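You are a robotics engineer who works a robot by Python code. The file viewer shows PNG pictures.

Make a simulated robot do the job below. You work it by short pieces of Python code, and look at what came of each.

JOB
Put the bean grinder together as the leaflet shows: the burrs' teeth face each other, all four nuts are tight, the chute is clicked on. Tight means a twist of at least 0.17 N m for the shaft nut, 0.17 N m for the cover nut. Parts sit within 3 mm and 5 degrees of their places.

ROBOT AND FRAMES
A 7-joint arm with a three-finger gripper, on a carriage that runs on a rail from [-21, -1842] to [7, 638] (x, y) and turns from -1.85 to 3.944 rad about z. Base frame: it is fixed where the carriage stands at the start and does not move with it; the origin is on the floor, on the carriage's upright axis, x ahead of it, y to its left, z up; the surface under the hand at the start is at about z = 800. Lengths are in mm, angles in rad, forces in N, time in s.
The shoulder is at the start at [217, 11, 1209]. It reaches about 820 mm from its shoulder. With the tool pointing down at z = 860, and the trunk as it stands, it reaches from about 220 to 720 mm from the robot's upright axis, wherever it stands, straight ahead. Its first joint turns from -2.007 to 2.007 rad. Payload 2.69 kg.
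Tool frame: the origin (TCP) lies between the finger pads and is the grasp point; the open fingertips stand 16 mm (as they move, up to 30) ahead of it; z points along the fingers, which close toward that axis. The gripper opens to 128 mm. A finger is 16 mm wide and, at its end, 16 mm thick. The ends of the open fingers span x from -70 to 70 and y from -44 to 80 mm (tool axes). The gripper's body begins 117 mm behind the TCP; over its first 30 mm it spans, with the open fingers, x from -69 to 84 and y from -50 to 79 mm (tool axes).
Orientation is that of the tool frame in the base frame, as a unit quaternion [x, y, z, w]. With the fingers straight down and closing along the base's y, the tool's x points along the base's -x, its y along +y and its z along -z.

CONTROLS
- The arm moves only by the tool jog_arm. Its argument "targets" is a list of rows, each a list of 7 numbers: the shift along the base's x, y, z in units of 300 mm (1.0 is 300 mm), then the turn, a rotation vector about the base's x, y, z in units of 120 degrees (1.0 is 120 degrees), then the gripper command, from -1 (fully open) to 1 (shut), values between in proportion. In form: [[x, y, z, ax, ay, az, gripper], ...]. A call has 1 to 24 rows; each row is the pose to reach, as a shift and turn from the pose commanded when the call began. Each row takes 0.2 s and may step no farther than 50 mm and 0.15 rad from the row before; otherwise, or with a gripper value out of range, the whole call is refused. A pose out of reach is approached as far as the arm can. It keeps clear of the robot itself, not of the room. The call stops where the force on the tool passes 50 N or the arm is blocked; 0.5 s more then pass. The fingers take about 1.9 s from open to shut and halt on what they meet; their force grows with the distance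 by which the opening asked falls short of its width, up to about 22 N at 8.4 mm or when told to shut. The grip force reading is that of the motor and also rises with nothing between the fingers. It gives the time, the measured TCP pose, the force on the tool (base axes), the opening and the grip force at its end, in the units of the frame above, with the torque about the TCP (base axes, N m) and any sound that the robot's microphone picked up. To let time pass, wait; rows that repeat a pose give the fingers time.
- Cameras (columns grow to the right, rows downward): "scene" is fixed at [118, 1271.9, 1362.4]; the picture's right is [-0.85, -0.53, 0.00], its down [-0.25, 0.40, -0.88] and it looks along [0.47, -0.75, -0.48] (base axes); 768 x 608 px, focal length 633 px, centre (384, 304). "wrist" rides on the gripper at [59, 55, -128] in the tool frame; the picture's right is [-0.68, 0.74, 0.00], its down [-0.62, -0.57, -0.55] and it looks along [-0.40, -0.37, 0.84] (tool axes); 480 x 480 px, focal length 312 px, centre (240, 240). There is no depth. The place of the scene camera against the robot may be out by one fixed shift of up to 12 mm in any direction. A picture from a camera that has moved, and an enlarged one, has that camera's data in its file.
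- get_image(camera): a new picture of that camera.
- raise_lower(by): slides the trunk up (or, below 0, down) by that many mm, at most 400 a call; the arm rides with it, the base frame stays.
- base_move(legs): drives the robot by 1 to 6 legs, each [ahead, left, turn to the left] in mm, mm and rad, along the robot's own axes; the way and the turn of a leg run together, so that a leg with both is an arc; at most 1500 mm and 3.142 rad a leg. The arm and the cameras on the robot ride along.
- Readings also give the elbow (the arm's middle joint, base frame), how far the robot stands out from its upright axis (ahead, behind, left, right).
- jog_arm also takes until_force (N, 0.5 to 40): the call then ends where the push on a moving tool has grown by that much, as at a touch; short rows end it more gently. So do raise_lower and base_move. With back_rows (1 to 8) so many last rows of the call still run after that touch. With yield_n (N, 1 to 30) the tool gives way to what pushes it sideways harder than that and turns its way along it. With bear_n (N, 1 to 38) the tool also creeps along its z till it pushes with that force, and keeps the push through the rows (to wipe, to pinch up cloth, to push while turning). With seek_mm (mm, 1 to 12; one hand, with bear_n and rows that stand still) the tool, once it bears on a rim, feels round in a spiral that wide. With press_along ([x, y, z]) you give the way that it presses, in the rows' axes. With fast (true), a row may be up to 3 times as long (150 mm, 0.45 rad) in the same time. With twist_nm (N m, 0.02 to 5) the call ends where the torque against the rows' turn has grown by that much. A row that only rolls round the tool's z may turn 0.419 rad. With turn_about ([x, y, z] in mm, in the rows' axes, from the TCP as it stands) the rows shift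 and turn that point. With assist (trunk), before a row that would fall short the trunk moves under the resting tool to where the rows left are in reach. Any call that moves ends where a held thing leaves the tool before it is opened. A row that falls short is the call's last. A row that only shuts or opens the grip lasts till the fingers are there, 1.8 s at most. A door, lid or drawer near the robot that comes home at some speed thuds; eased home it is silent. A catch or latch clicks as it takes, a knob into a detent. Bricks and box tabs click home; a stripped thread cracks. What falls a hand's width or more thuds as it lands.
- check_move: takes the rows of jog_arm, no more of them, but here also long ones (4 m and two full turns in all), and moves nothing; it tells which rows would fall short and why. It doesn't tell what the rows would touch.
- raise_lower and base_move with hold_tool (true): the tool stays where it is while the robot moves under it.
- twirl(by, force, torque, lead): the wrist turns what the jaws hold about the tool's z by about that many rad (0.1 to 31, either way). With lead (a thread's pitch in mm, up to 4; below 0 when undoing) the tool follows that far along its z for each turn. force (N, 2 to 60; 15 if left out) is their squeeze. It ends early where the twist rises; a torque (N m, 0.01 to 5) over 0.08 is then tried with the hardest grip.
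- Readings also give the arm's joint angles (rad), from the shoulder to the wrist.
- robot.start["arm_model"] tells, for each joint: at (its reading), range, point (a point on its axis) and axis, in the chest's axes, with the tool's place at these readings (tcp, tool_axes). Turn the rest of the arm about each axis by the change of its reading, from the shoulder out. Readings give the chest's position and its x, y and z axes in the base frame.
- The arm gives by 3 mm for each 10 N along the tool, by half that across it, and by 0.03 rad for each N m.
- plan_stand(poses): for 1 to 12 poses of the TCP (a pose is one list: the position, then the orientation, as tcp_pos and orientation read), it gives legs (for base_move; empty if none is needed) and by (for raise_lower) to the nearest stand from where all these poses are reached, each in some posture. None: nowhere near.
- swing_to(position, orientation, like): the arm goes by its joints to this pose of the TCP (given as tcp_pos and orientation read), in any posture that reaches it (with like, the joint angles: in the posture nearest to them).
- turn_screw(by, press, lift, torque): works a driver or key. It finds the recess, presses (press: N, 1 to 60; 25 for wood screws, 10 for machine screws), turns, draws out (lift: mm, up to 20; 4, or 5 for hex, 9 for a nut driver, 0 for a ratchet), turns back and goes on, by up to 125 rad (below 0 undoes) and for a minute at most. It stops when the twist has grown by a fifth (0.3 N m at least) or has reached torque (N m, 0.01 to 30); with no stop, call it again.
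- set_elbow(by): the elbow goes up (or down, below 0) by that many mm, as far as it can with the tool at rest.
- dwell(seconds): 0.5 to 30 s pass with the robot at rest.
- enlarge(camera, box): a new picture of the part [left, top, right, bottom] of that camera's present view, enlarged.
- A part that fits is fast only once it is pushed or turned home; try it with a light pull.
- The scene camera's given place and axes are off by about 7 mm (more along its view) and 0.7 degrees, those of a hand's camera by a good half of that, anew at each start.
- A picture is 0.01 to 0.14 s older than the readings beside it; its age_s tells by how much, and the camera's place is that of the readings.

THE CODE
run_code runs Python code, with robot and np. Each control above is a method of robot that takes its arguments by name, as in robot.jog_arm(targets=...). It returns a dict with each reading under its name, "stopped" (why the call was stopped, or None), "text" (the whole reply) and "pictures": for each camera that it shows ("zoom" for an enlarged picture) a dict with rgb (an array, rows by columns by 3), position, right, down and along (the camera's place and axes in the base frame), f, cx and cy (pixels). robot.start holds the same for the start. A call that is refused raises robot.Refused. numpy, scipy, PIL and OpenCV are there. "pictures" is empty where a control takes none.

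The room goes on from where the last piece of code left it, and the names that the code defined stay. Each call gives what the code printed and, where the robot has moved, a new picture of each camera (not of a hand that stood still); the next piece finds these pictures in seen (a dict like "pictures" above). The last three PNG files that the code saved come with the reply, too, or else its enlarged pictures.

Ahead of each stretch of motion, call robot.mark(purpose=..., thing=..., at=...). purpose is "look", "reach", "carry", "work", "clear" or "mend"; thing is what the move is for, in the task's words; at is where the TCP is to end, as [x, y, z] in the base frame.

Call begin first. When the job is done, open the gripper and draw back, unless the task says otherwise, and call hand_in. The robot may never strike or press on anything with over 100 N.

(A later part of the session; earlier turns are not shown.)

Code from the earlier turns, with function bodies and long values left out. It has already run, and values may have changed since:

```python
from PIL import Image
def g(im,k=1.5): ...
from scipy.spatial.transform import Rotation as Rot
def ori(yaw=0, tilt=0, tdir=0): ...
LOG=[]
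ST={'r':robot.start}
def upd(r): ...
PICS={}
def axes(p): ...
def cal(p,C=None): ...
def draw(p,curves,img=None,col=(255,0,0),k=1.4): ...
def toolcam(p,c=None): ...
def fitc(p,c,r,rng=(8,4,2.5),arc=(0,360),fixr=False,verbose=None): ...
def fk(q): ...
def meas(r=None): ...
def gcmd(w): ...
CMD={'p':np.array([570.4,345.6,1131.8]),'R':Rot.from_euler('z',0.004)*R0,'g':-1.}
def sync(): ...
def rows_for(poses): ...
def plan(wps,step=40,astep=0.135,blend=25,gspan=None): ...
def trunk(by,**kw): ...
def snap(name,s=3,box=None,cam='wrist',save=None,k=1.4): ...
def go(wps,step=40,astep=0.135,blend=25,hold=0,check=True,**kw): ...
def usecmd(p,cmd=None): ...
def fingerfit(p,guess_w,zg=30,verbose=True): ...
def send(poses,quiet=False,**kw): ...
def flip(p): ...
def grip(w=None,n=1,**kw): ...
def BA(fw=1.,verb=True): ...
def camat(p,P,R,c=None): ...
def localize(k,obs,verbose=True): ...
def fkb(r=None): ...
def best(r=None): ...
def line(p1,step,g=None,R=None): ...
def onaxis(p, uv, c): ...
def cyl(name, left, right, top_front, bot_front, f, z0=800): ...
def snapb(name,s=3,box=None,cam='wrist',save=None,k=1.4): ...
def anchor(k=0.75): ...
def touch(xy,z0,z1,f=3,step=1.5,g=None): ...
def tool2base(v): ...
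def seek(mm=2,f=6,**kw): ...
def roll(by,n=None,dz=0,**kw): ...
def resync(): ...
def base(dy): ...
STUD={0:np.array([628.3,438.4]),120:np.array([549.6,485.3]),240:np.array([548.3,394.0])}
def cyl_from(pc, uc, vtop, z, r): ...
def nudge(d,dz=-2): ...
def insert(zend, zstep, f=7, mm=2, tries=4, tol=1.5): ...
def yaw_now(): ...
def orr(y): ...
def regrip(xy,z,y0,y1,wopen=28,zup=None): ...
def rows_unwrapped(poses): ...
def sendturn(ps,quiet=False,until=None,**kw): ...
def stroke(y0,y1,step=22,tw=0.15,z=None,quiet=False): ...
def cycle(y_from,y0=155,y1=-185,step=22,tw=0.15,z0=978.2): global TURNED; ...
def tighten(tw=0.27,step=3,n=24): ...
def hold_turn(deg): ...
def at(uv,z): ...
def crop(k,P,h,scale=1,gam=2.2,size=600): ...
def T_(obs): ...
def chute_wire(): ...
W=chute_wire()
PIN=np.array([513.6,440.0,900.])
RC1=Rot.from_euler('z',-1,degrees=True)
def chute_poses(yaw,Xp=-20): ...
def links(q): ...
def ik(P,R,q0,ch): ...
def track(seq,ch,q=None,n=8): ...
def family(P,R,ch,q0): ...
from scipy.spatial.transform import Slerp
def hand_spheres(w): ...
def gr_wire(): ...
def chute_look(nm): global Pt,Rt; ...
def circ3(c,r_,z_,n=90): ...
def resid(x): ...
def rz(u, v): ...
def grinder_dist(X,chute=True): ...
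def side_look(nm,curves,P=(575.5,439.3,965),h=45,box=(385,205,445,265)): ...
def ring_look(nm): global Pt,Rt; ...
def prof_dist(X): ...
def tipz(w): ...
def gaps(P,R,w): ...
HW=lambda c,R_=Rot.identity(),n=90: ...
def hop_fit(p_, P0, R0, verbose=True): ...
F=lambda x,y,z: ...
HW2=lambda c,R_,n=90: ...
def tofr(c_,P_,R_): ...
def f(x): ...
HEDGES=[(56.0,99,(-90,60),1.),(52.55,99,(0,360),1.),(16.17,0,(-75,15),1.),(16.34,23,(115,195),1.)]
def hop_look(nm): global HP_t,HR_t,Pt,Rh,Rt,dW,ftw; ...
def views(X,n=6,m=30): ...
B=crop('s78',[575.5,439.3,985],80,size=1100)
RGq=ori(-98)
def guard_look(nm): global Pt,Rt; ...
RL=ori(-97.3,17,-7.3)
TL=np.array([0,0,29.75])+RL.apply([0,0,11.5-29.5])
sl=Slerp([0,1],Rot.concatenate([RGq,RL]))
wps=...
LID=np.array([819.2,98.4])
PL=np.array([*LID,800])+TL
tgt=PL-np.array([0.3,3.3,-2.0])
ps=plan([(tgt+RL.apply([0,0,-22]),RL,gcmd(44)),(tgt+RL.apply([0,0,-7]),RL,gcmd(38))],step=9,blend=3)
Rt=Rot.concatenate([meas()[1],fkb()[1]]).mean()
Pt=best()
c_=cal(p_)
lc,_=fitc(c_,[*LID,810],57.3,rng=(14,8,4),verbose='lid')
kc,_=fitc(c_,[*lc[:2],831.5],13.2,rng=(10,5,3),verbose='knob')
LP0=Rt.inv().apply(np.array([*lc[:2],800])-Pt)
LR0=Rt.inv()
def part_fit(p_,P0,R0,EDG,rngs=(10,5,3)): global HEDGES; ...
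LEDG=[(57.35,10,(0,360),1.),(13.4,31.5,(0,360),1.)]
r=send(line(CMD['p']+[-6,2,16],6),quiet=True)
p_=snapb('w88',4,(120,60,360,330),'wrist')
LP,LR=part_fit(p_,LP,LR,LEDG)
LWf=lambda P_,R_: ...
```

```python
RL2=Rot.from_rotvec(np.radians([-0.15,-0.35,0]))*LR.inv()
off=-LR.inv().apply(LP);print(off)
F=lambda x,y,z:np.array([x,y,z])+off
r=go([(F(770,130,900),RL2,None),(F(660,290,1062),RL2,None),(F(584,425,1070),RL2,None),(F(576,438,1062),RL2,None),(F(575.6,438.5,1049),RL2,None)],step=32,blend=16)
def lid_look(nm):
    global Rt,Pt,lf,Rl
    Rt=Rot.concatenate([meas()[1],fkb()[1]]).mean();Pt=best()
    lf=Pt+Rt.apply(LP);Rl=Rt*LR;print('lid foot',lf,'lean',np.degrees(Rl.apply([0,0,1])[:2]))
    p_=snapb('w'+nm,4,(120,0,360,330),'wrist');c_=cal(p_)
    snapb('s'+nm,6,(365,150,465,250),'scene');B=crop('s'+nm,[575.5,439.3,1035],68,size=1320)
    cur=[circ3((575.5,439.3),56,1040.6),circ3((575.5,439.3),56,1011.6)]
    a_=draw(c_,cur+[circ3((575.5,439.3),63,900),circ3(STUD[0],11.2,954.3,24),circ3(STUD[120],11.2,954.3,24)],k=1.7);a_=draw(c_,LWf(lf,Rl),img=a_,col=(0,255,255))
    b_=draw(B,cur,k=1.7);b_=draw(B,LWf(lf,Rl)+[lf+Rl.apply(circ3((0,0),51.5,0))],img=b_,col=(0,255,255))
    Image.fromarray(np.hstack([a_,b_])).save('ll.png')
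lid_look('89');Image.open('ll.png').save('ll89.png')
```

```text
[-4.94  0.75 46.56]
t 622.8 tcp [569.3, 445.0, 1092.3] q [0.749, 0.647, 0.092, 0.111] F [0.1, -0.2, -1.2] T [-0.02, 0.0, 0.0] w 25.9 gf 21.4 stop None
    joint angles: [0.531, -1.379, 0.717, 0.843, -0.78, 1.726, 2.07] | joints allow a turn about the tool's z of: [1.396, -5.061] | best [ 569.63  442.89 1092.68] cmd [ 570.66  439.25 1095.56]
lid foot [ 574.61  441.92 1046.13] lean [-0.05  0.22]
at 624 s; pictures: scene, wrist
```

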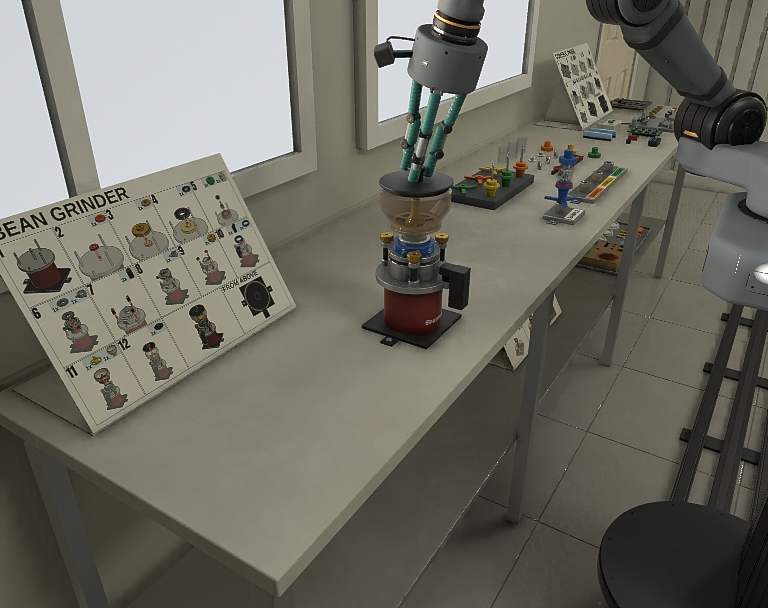

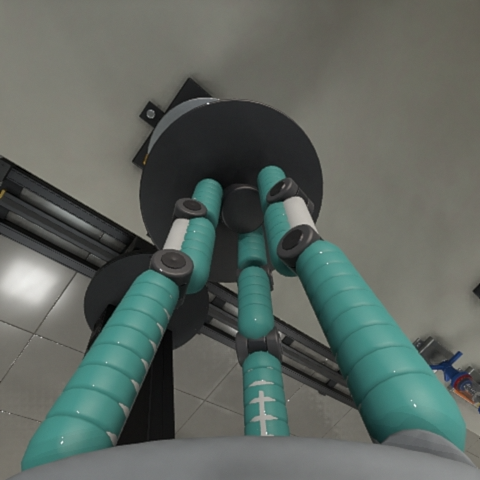

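View /workdir/runs/start0/ll89.png

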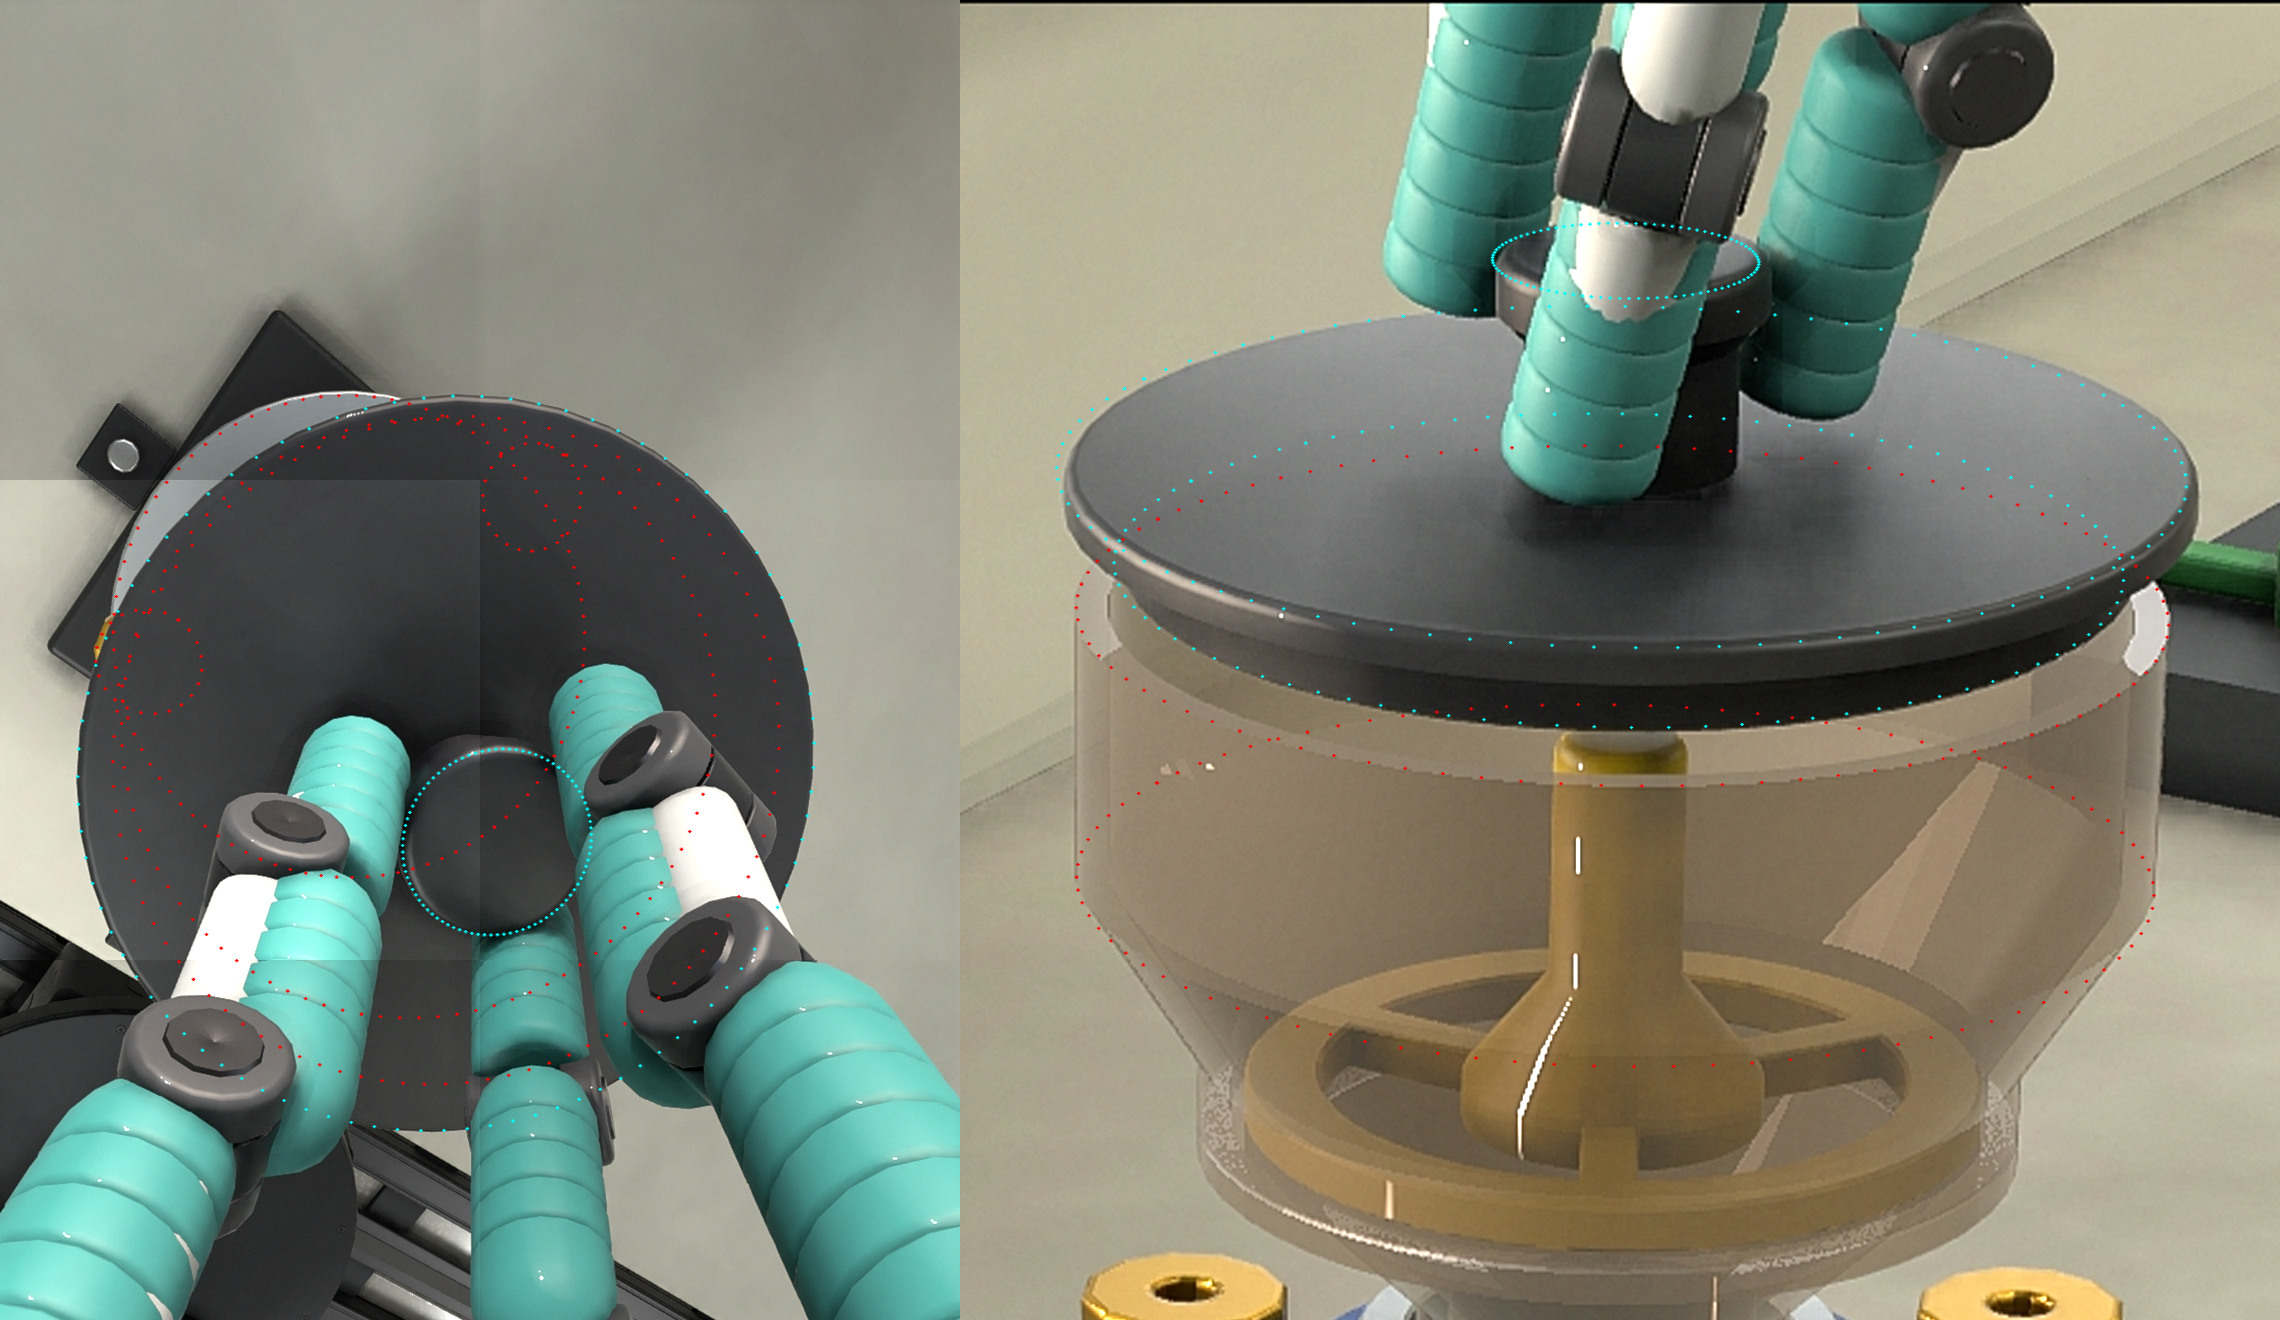

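```python
b0=best()
r=send(line(CMD['p']+[1.2,-2.0,-2.5],2.5),until_force=3,quiet=True);print(best()-b0,r['stopped'])
lid_look('90')
c_=cal(PICS['w90']);c0=cal(PICS['w89'])
for cc in (c0,c_):fitc(cc,[575.5,439.3,900],63.4,rng=(8,5,3),arc=(50,110),fixr=True,verbose='plate')
Image.open('ll.png').resize((1710,990)).save('ll90.png')
```

```text
[ 0.92 -2.34 -1.27] None
lid foot [ 575.53  439.64 1044.85] lean [-0.06  0.13]
plate [575.59 440.   900.  ] dia 126.80 n 90 mad 0.06
plate [575.28 439.8  900.  ] dia 126.80 n 90 mad 0.05
at 628 s; pictures: scene, wrist, ll90.png
```

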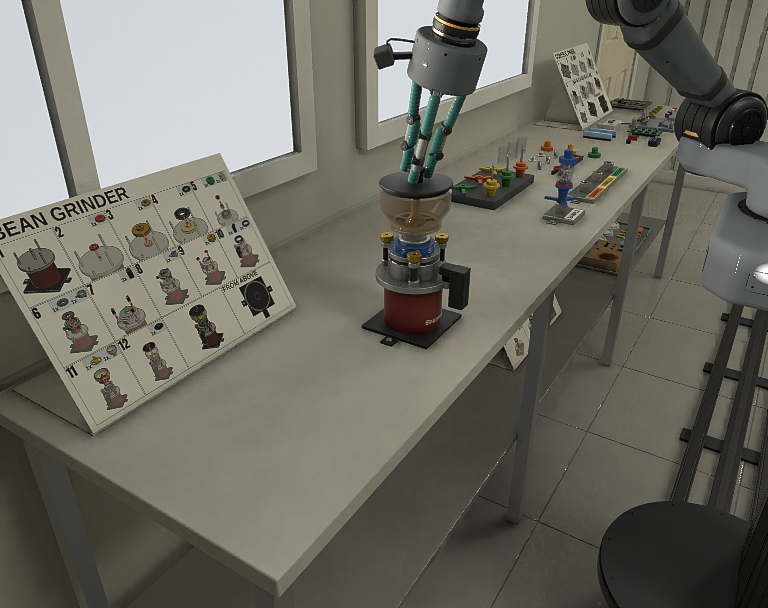

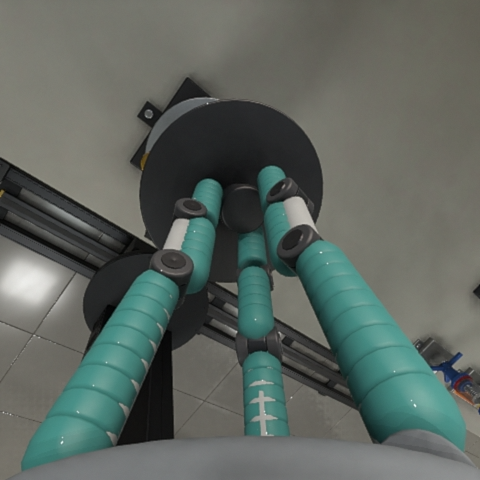

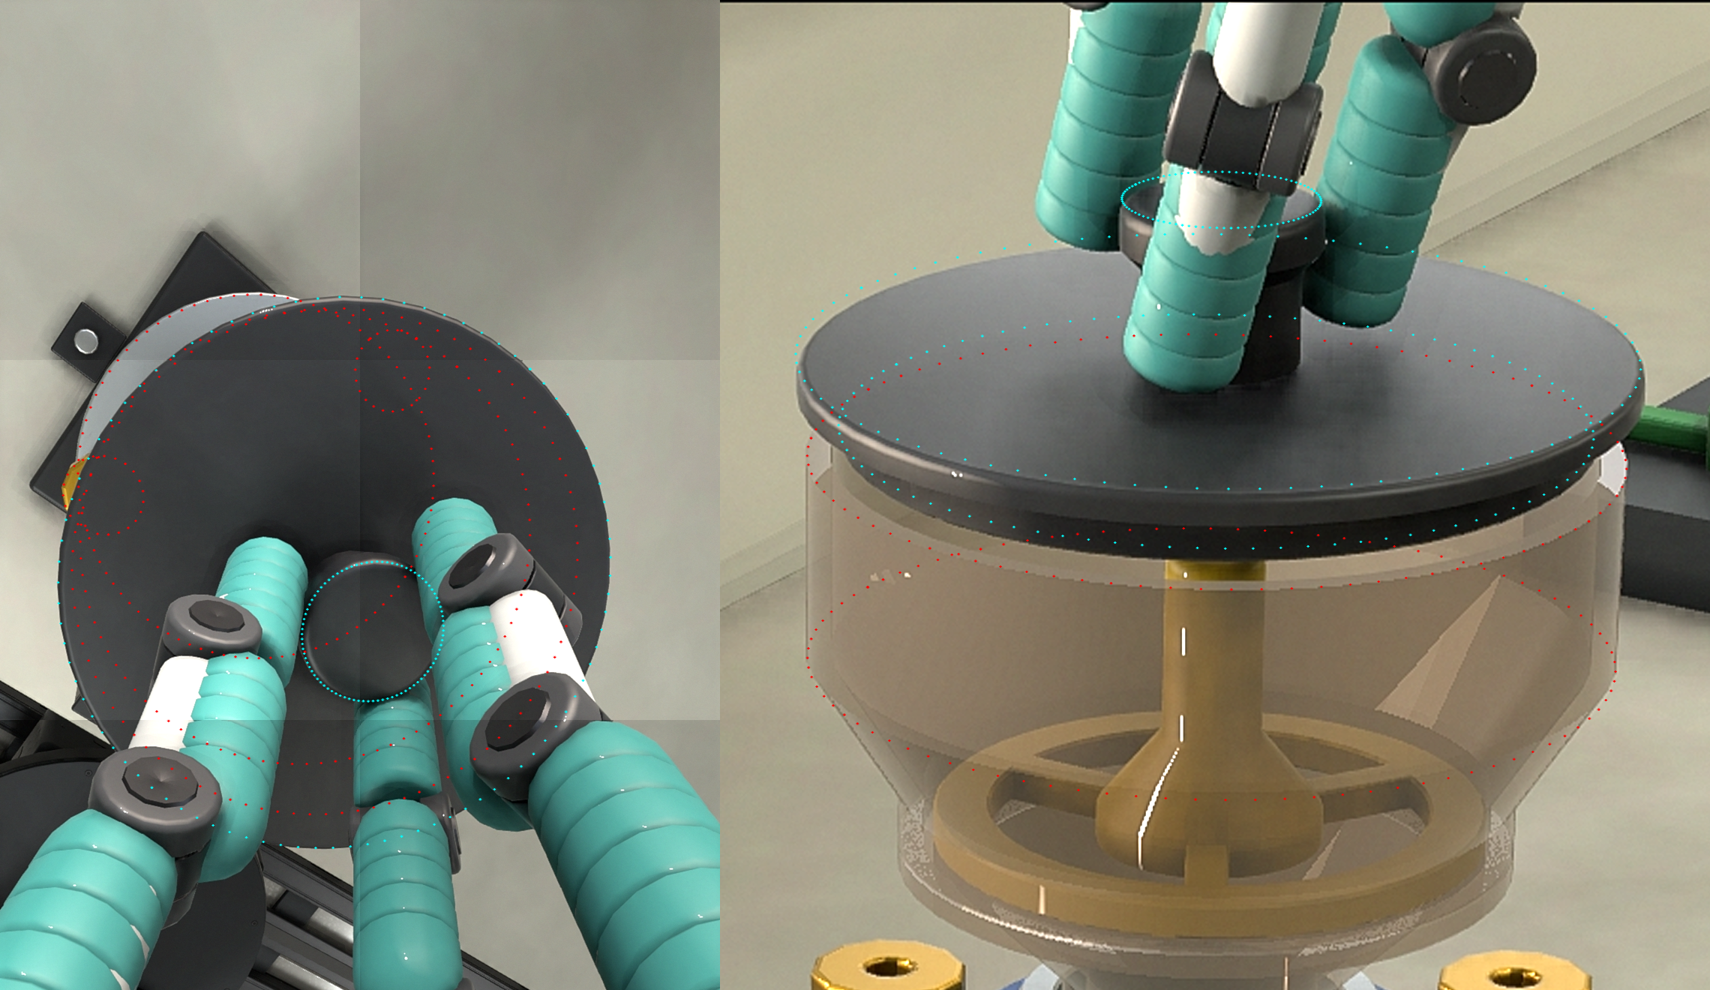

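View /workdir/runs/start0/ll.png

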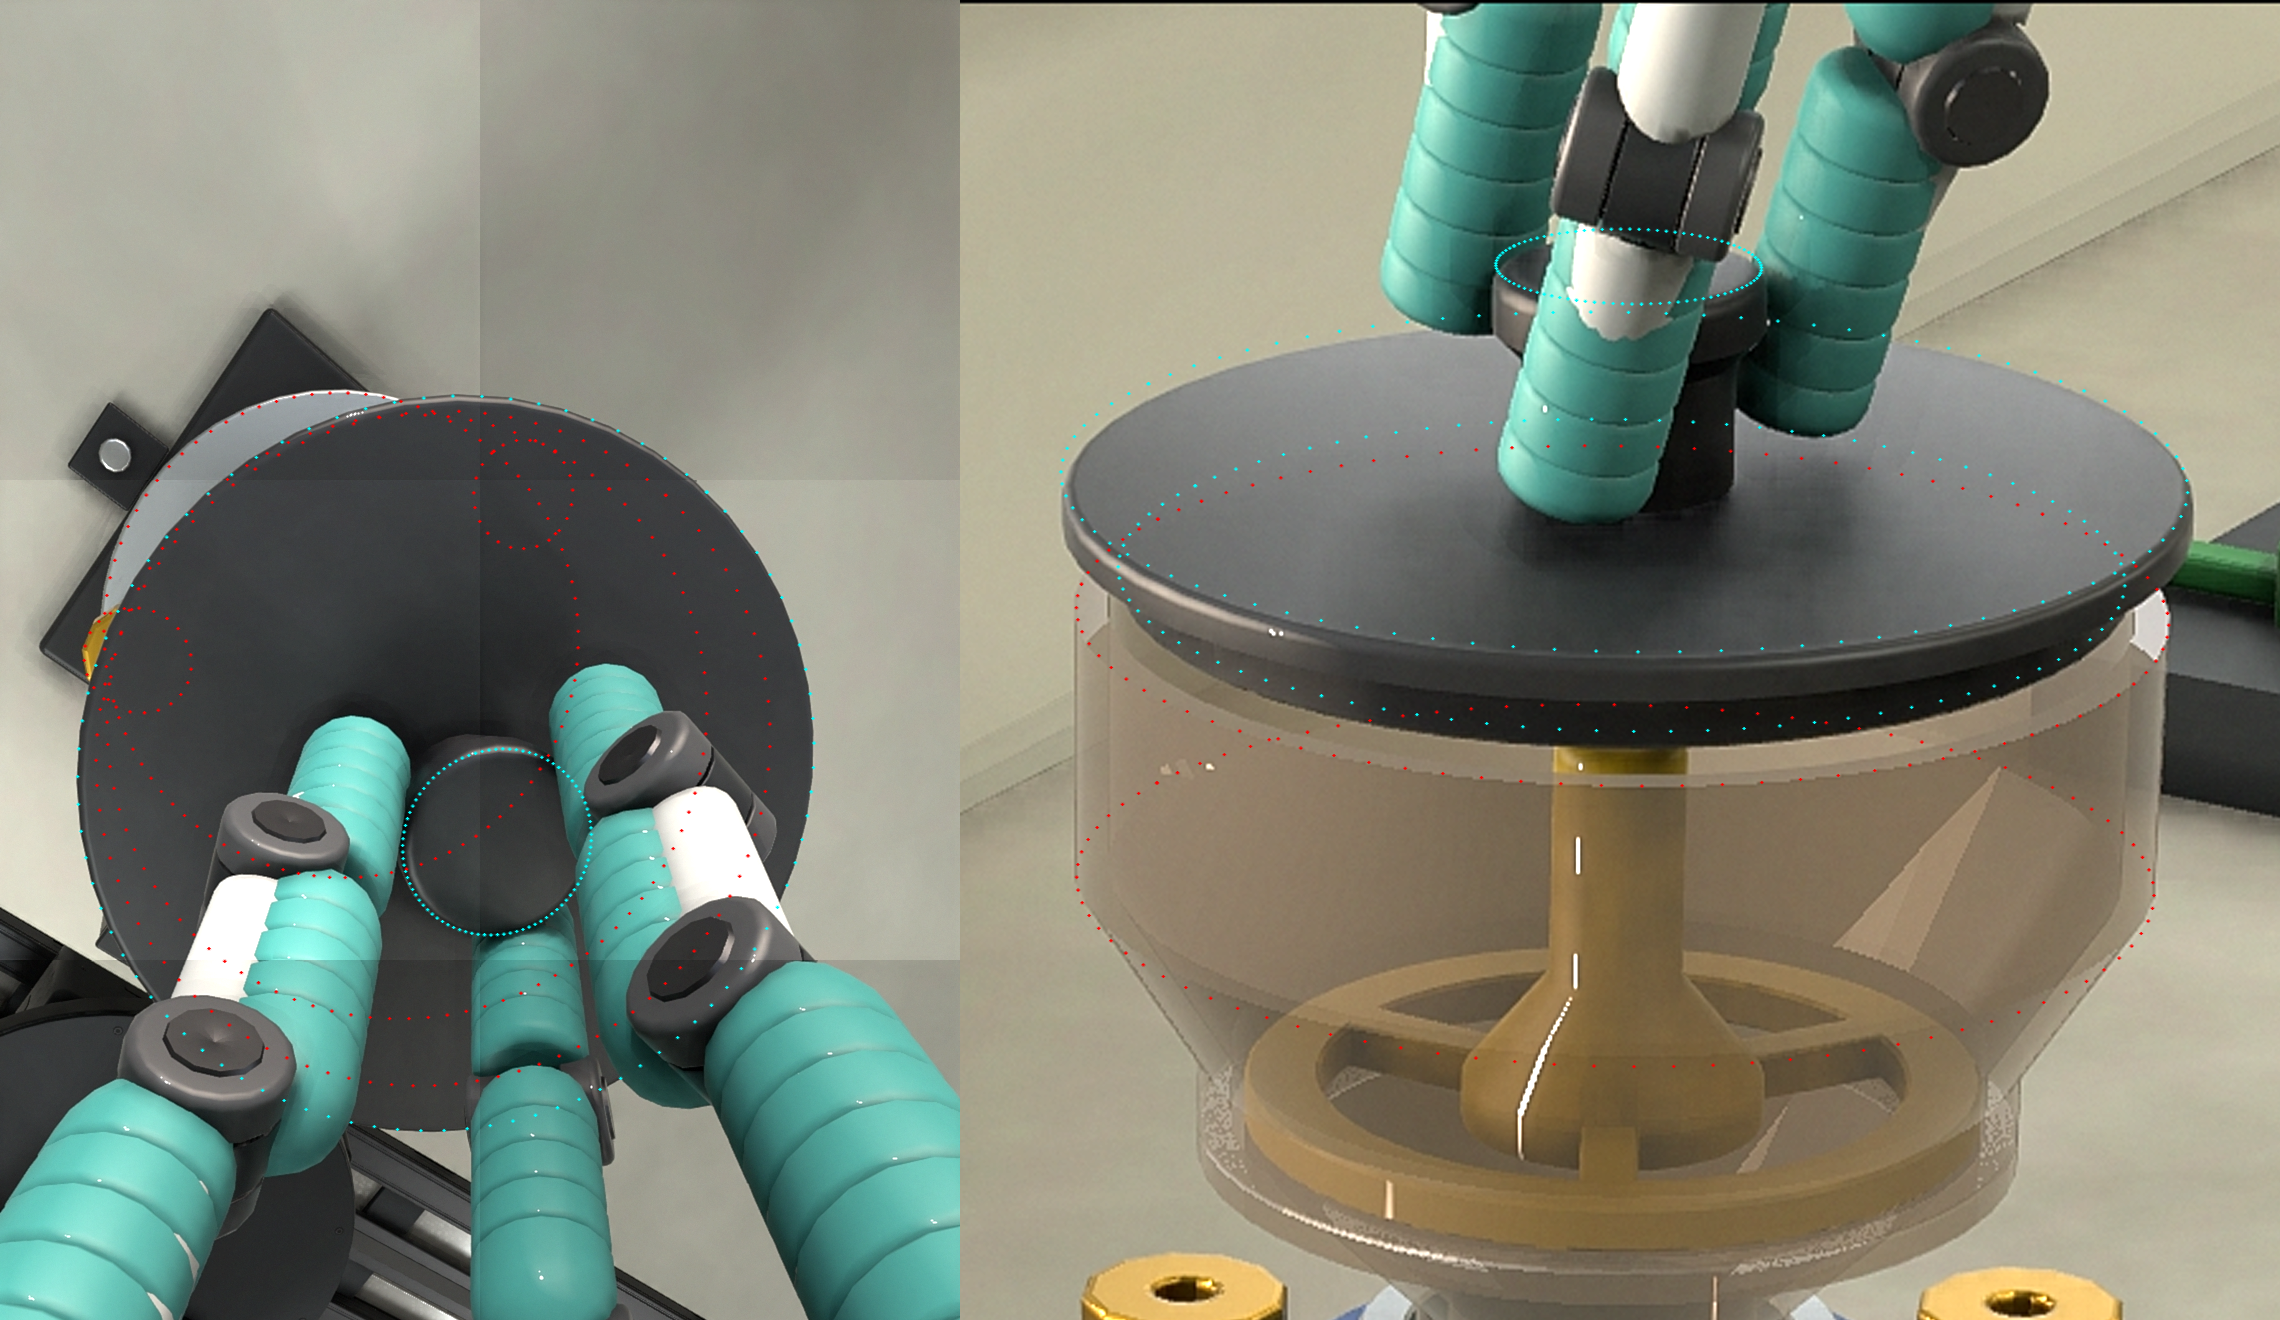

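```python
b0=best();z0=CMD['p'][2]
r=touch(CMD['p'][:2],z0-1.5,z0-17,f=4,step=1.5)
print('moved',best()-b0)
lid_look('91')
Image.open('ll.png').resize((1710,990)).save('ll91.png')
```

```text
t 632.9 tcp [569.7, 442.6, 1080.9] q [0.749, 0.646, 0.092, 0.111] F [0.4, -0.3, 0.3] T [-0.02, 0.0, 0.0] w 25.9 gf 22.0 stop stopped in row 10: the force on the tool changed by as much as was asked; the commanded pose now lies on the row's line, as far along as the tool got
    joint angles: [0.564, -1.407, 0.737, 0.853, -0.761, 1.682, 2.093] | joints allow a turn about the tool's z of: [1.222, -5.061] | best [ 571.07  440.94 1081.39] cmd [ 571.86  437.25 1081.39]
moved [  0.52   0.4  -10.01]
lid foot [ 576.1   440.03 1034.84] lean [-0.11  0.14]
at 633 s; pictures: scene, wrist, ll91.png
```

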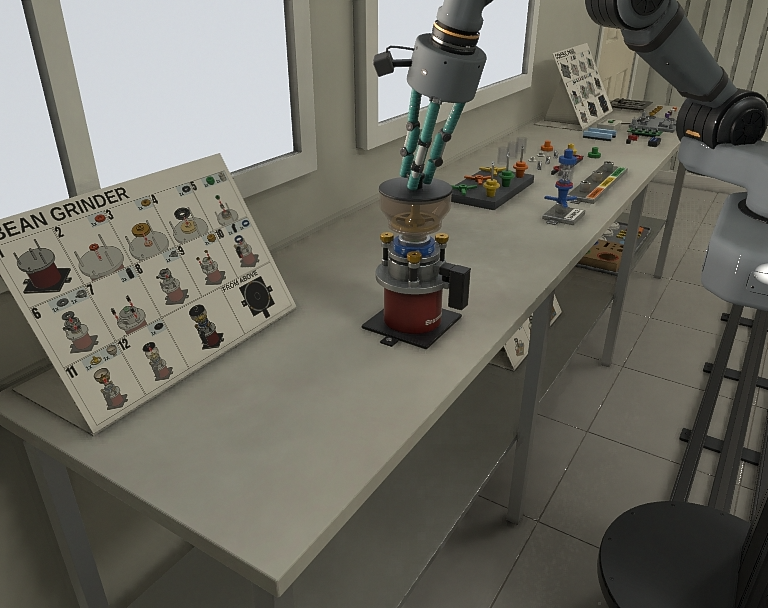

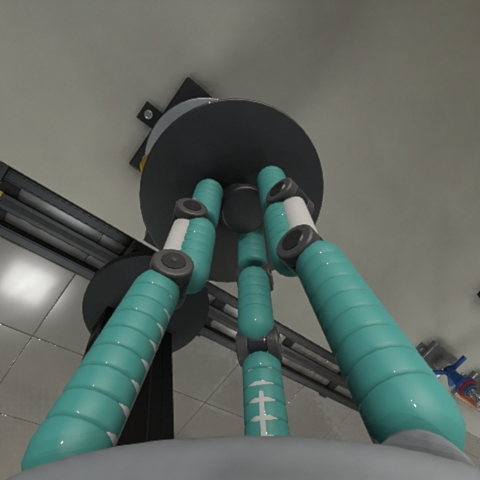

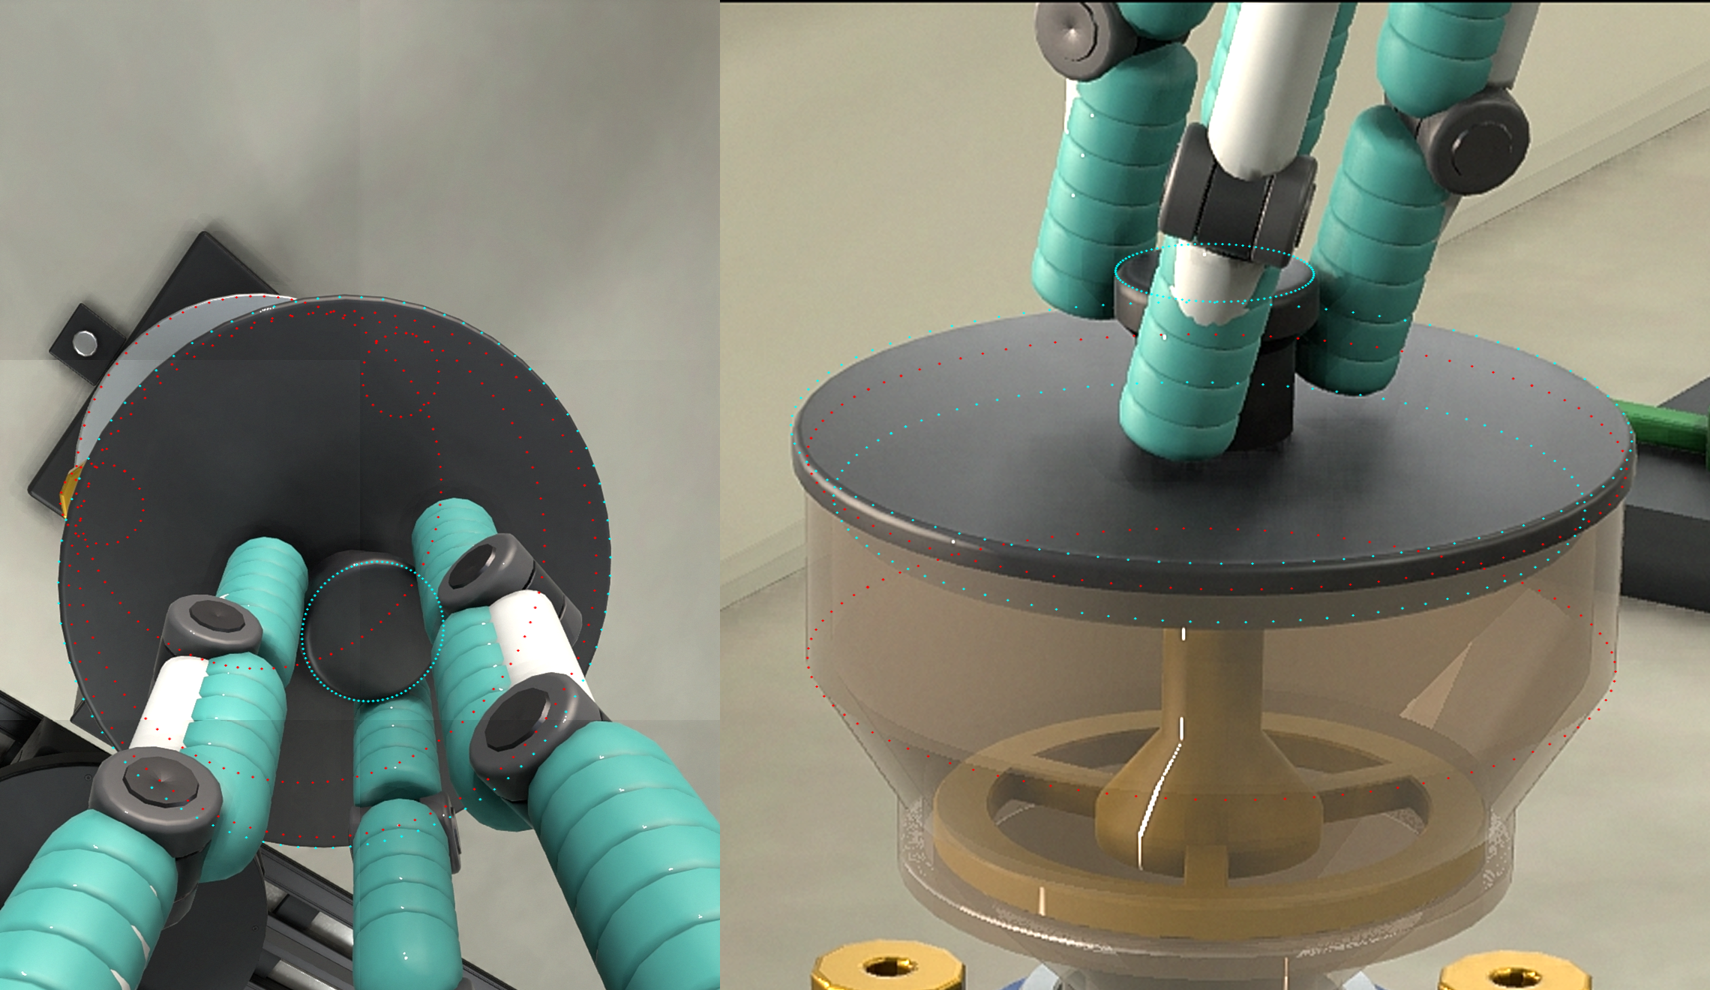

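```python
robot.mark(purpose='clear',thing='lid',at=[500,420,1170])
r=grip(36,quiet=True);print(r['grip_width'],r['wrist_force'])
P0=CMD['p']+[0,1.5,0.5]
r=go([(P0+CMD['R'].apply([0,0,-30]),None,gcmd(42)),([500,420,1170],None,-1.)],step=22,blend=8)
r=upd(robot.get_image(camera='scene'))
snapb('sF',6,(345,150,485,360),'scene');B=crop('sF',[560,439.3,935],150,size=1400)
Image.fromarray(g(B['rgb'],1.6)).save('final_s.png')
p_=snapb('wF',3,None,'wrist');Image.fromarray(g(p_['rgb'],1.5)).save('final_w.png')
print(ST['r'].get('grip_width'))
```

```text
36.0 [0.0, 0.3, -0.1]
t 635.7 tcp [497.4, 426.7, 1169.9] q [0.748, 0.648, 0.094, 0.109] F [0.1, 0.2, -0.1] T [0.03, -0.01, -0.02] w 127.9 gf 0.2 stop None
    joint angles: [0.515, -1.464, 0.464, 0.963, -0.881, 1.927, 2.039] | joints allow a turn about the tool's z of: [1.571, -5.061] | best [ 498.68  424.39 1170.58] cmd [ 500.  420. 1170.]
Traceback (most recent call last):
  File "code185", line 6, in <module>
    snapb('sF',6,(345,150,485,360),'scene');B=crop('sF',[560,439.3,935],150,size=1400)
    ~~~~~^^^^^^^^^^^^^^^^^^^^^^^^^^^^^^^^^^
  File "code32", line 7, in snapb
    p=snap(name,s,box,cam,save,k);R=Rot.concatenate([meas()[1],fkb()[1]]).mean();return usecmd(p,(best(),R))
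  File "code14", line 65, in snap
    p=hires(cam,s,box);p['cmd']=(CMD['p'].copy(),CMD['R']);p['r']={k:v for k,v in ST['r'].items() if k!='pictures'};PICS[name]=p
  File "code6", line 23, in hires
    q=dict(base);q.update(rgb=can,f=base['f']*s,cx=(base['cx']-x0)*s,cy=(base['cy']-y0)*s,cam=cam,tcp=np.array(ST['r']['tcp_pos']),quat=np.array(ST['r']['orientation']),gw=ST['r']['grip_width'])
                                                                                                               ~~~~~~~^^^^^^^^^^^
KeyError: 'tcp_pos'
at 636 s; pictures: scene, wrist, 1435_zoom.png, 1436_zoom.png, 1437_zoom.png
```

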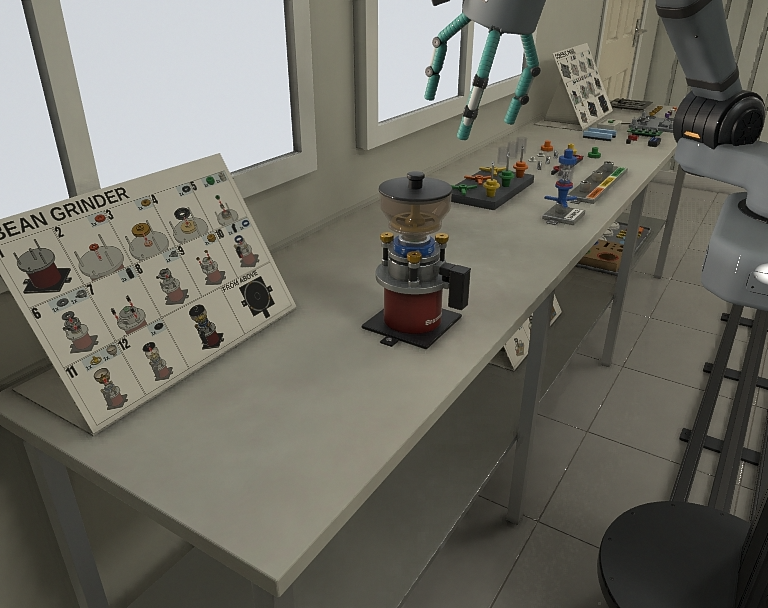

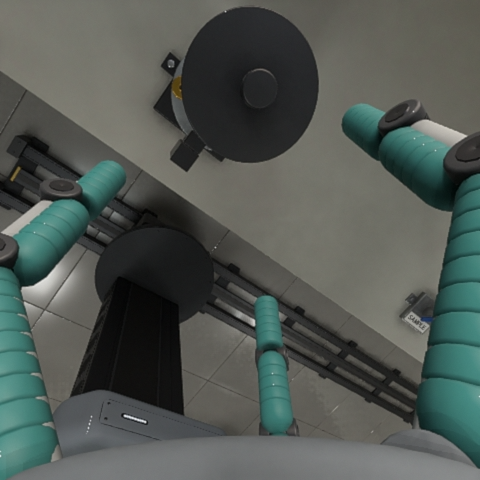

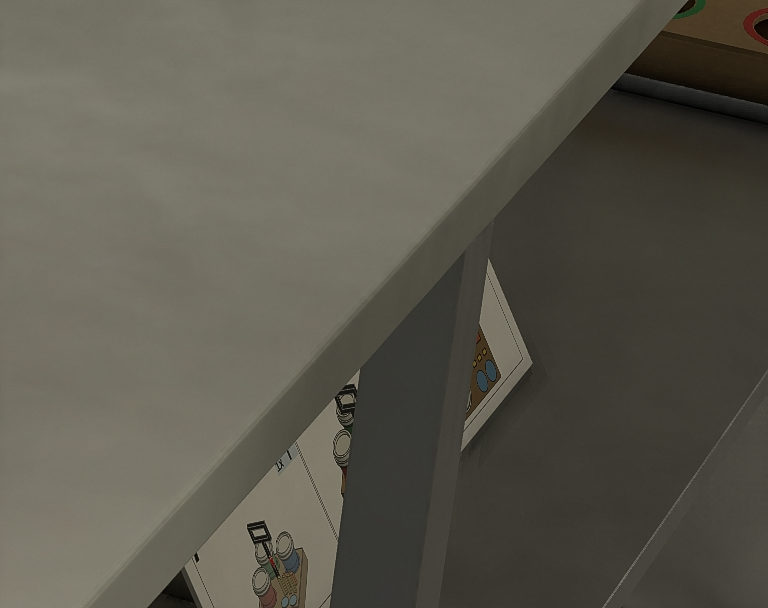

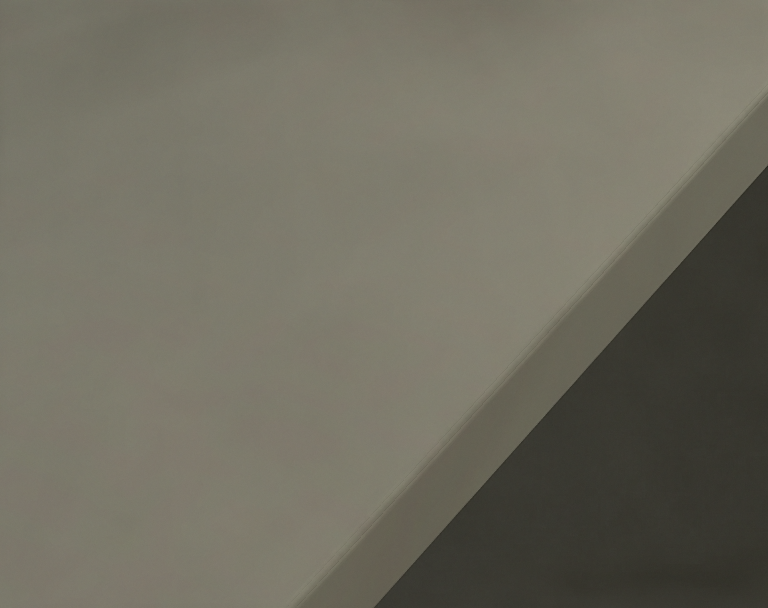

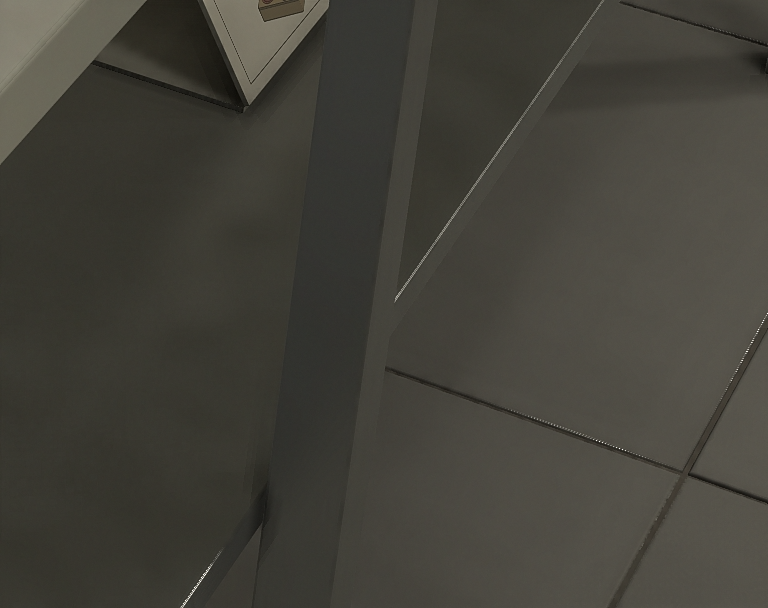

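```python
ST['r']=[l for l in LOG if 'tcp_pos' in l][-1]
snapb('sF',6,(345,150,485,360),'scene');B=crop('sF',[560,439.3,935],150,size=1400)
Image.fromarray(g(B['rgb'],1.6)[:,300:1150]).save('final_s.png')
now=robot.get_image(camera='scene')['pictures']['scene']['rgb']
Image.fromarray(np.hstack([g(robot.start['pictures']['scene']['rgb'],1.3),g(now,1.3)])).save('final_cmp.png')
p_=snapb('wF',4,(120,0,360,240),'wrist');c_=cal(p_)
lc,_=fitc(c_,[575.5,439.3,1044],57.35,rng=(14,7,3),verbose='lid');fitc(c_,[*lc[:2],1065.5],13.4,rng=(8,4,3),verbose='knob')
cw_=PIN+RC1.apply(W)
Image.fromarray(draw(c_,[cw_],k=1.8)).save('final_w.png')
```

```text
lid [ 575.58  440.   1044.  ] dia 115.33 n 74 mad 0.04
knob [ 576.07  439.62 1065.5 ] dia 26.94 n 76 mad 0.08
at 636 s; pictures: final_s.png, final_cmp.png, final_w.png
```

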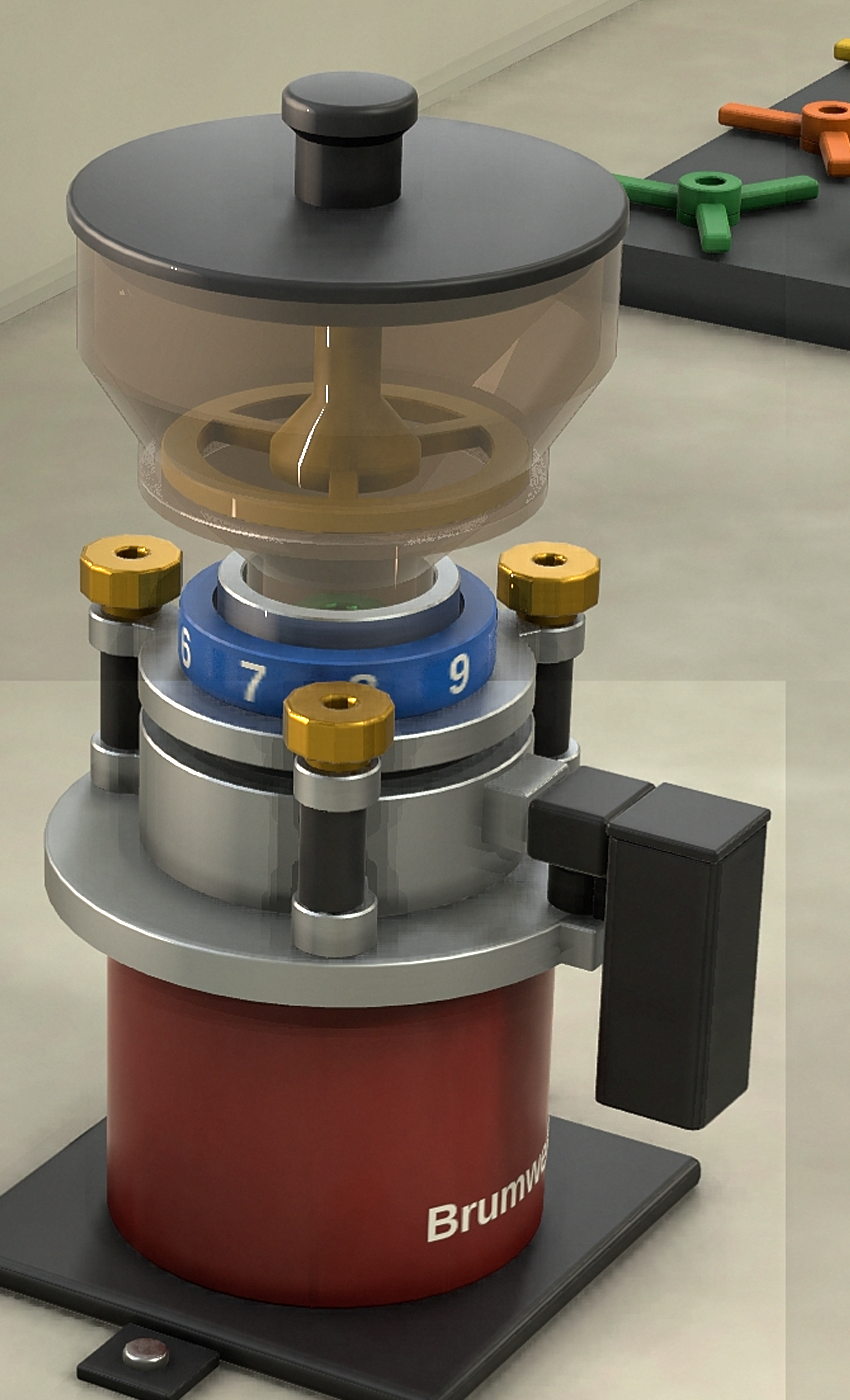

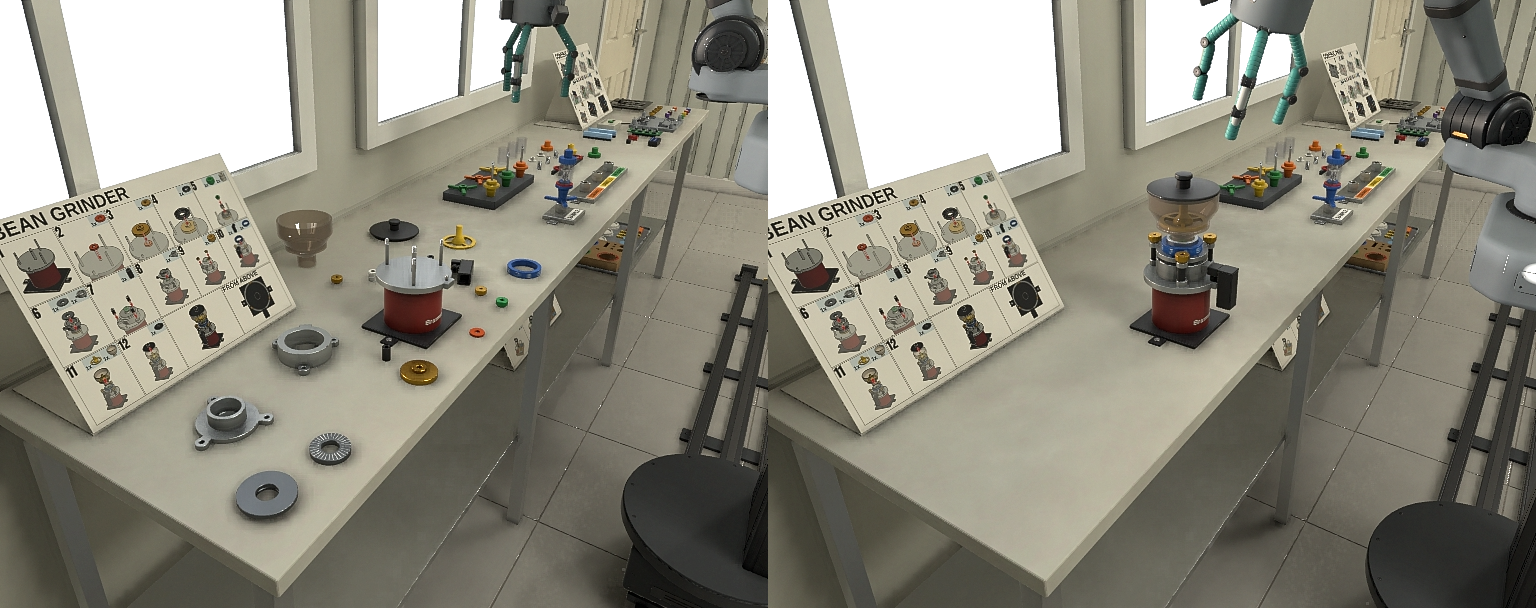

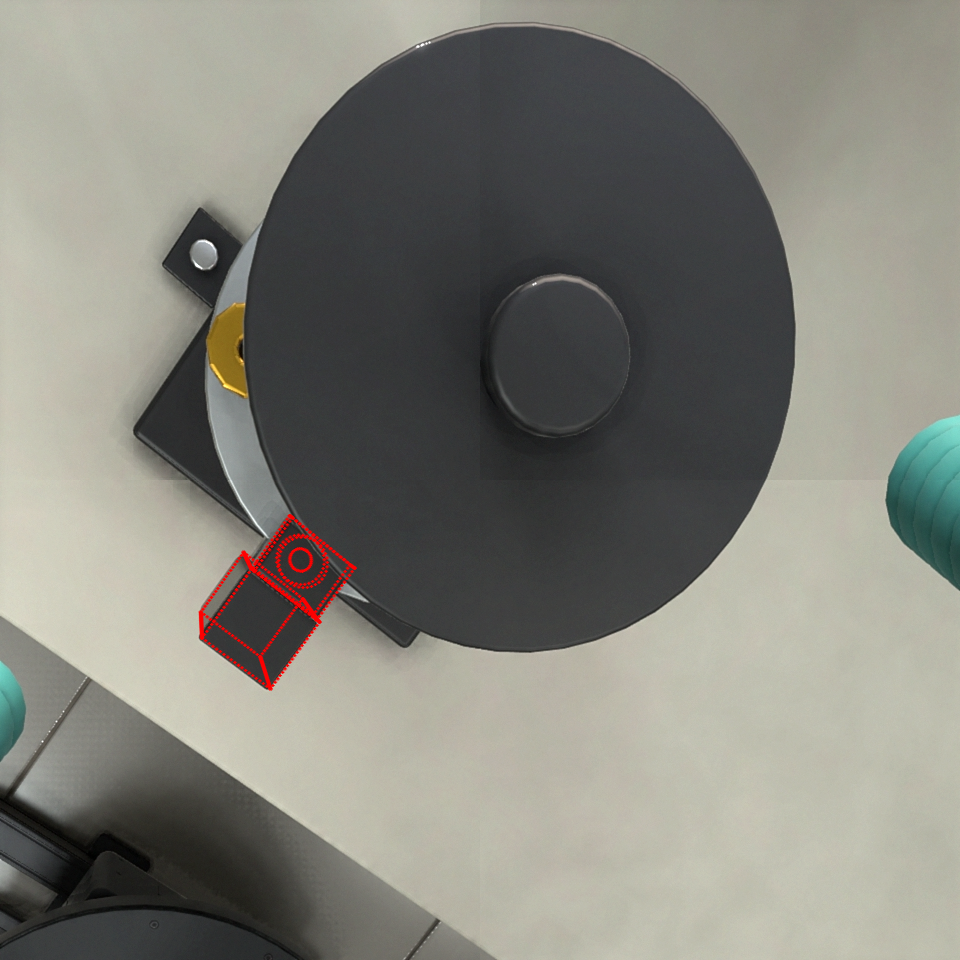

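Request:
hand_in()

```text
Handed in.
```

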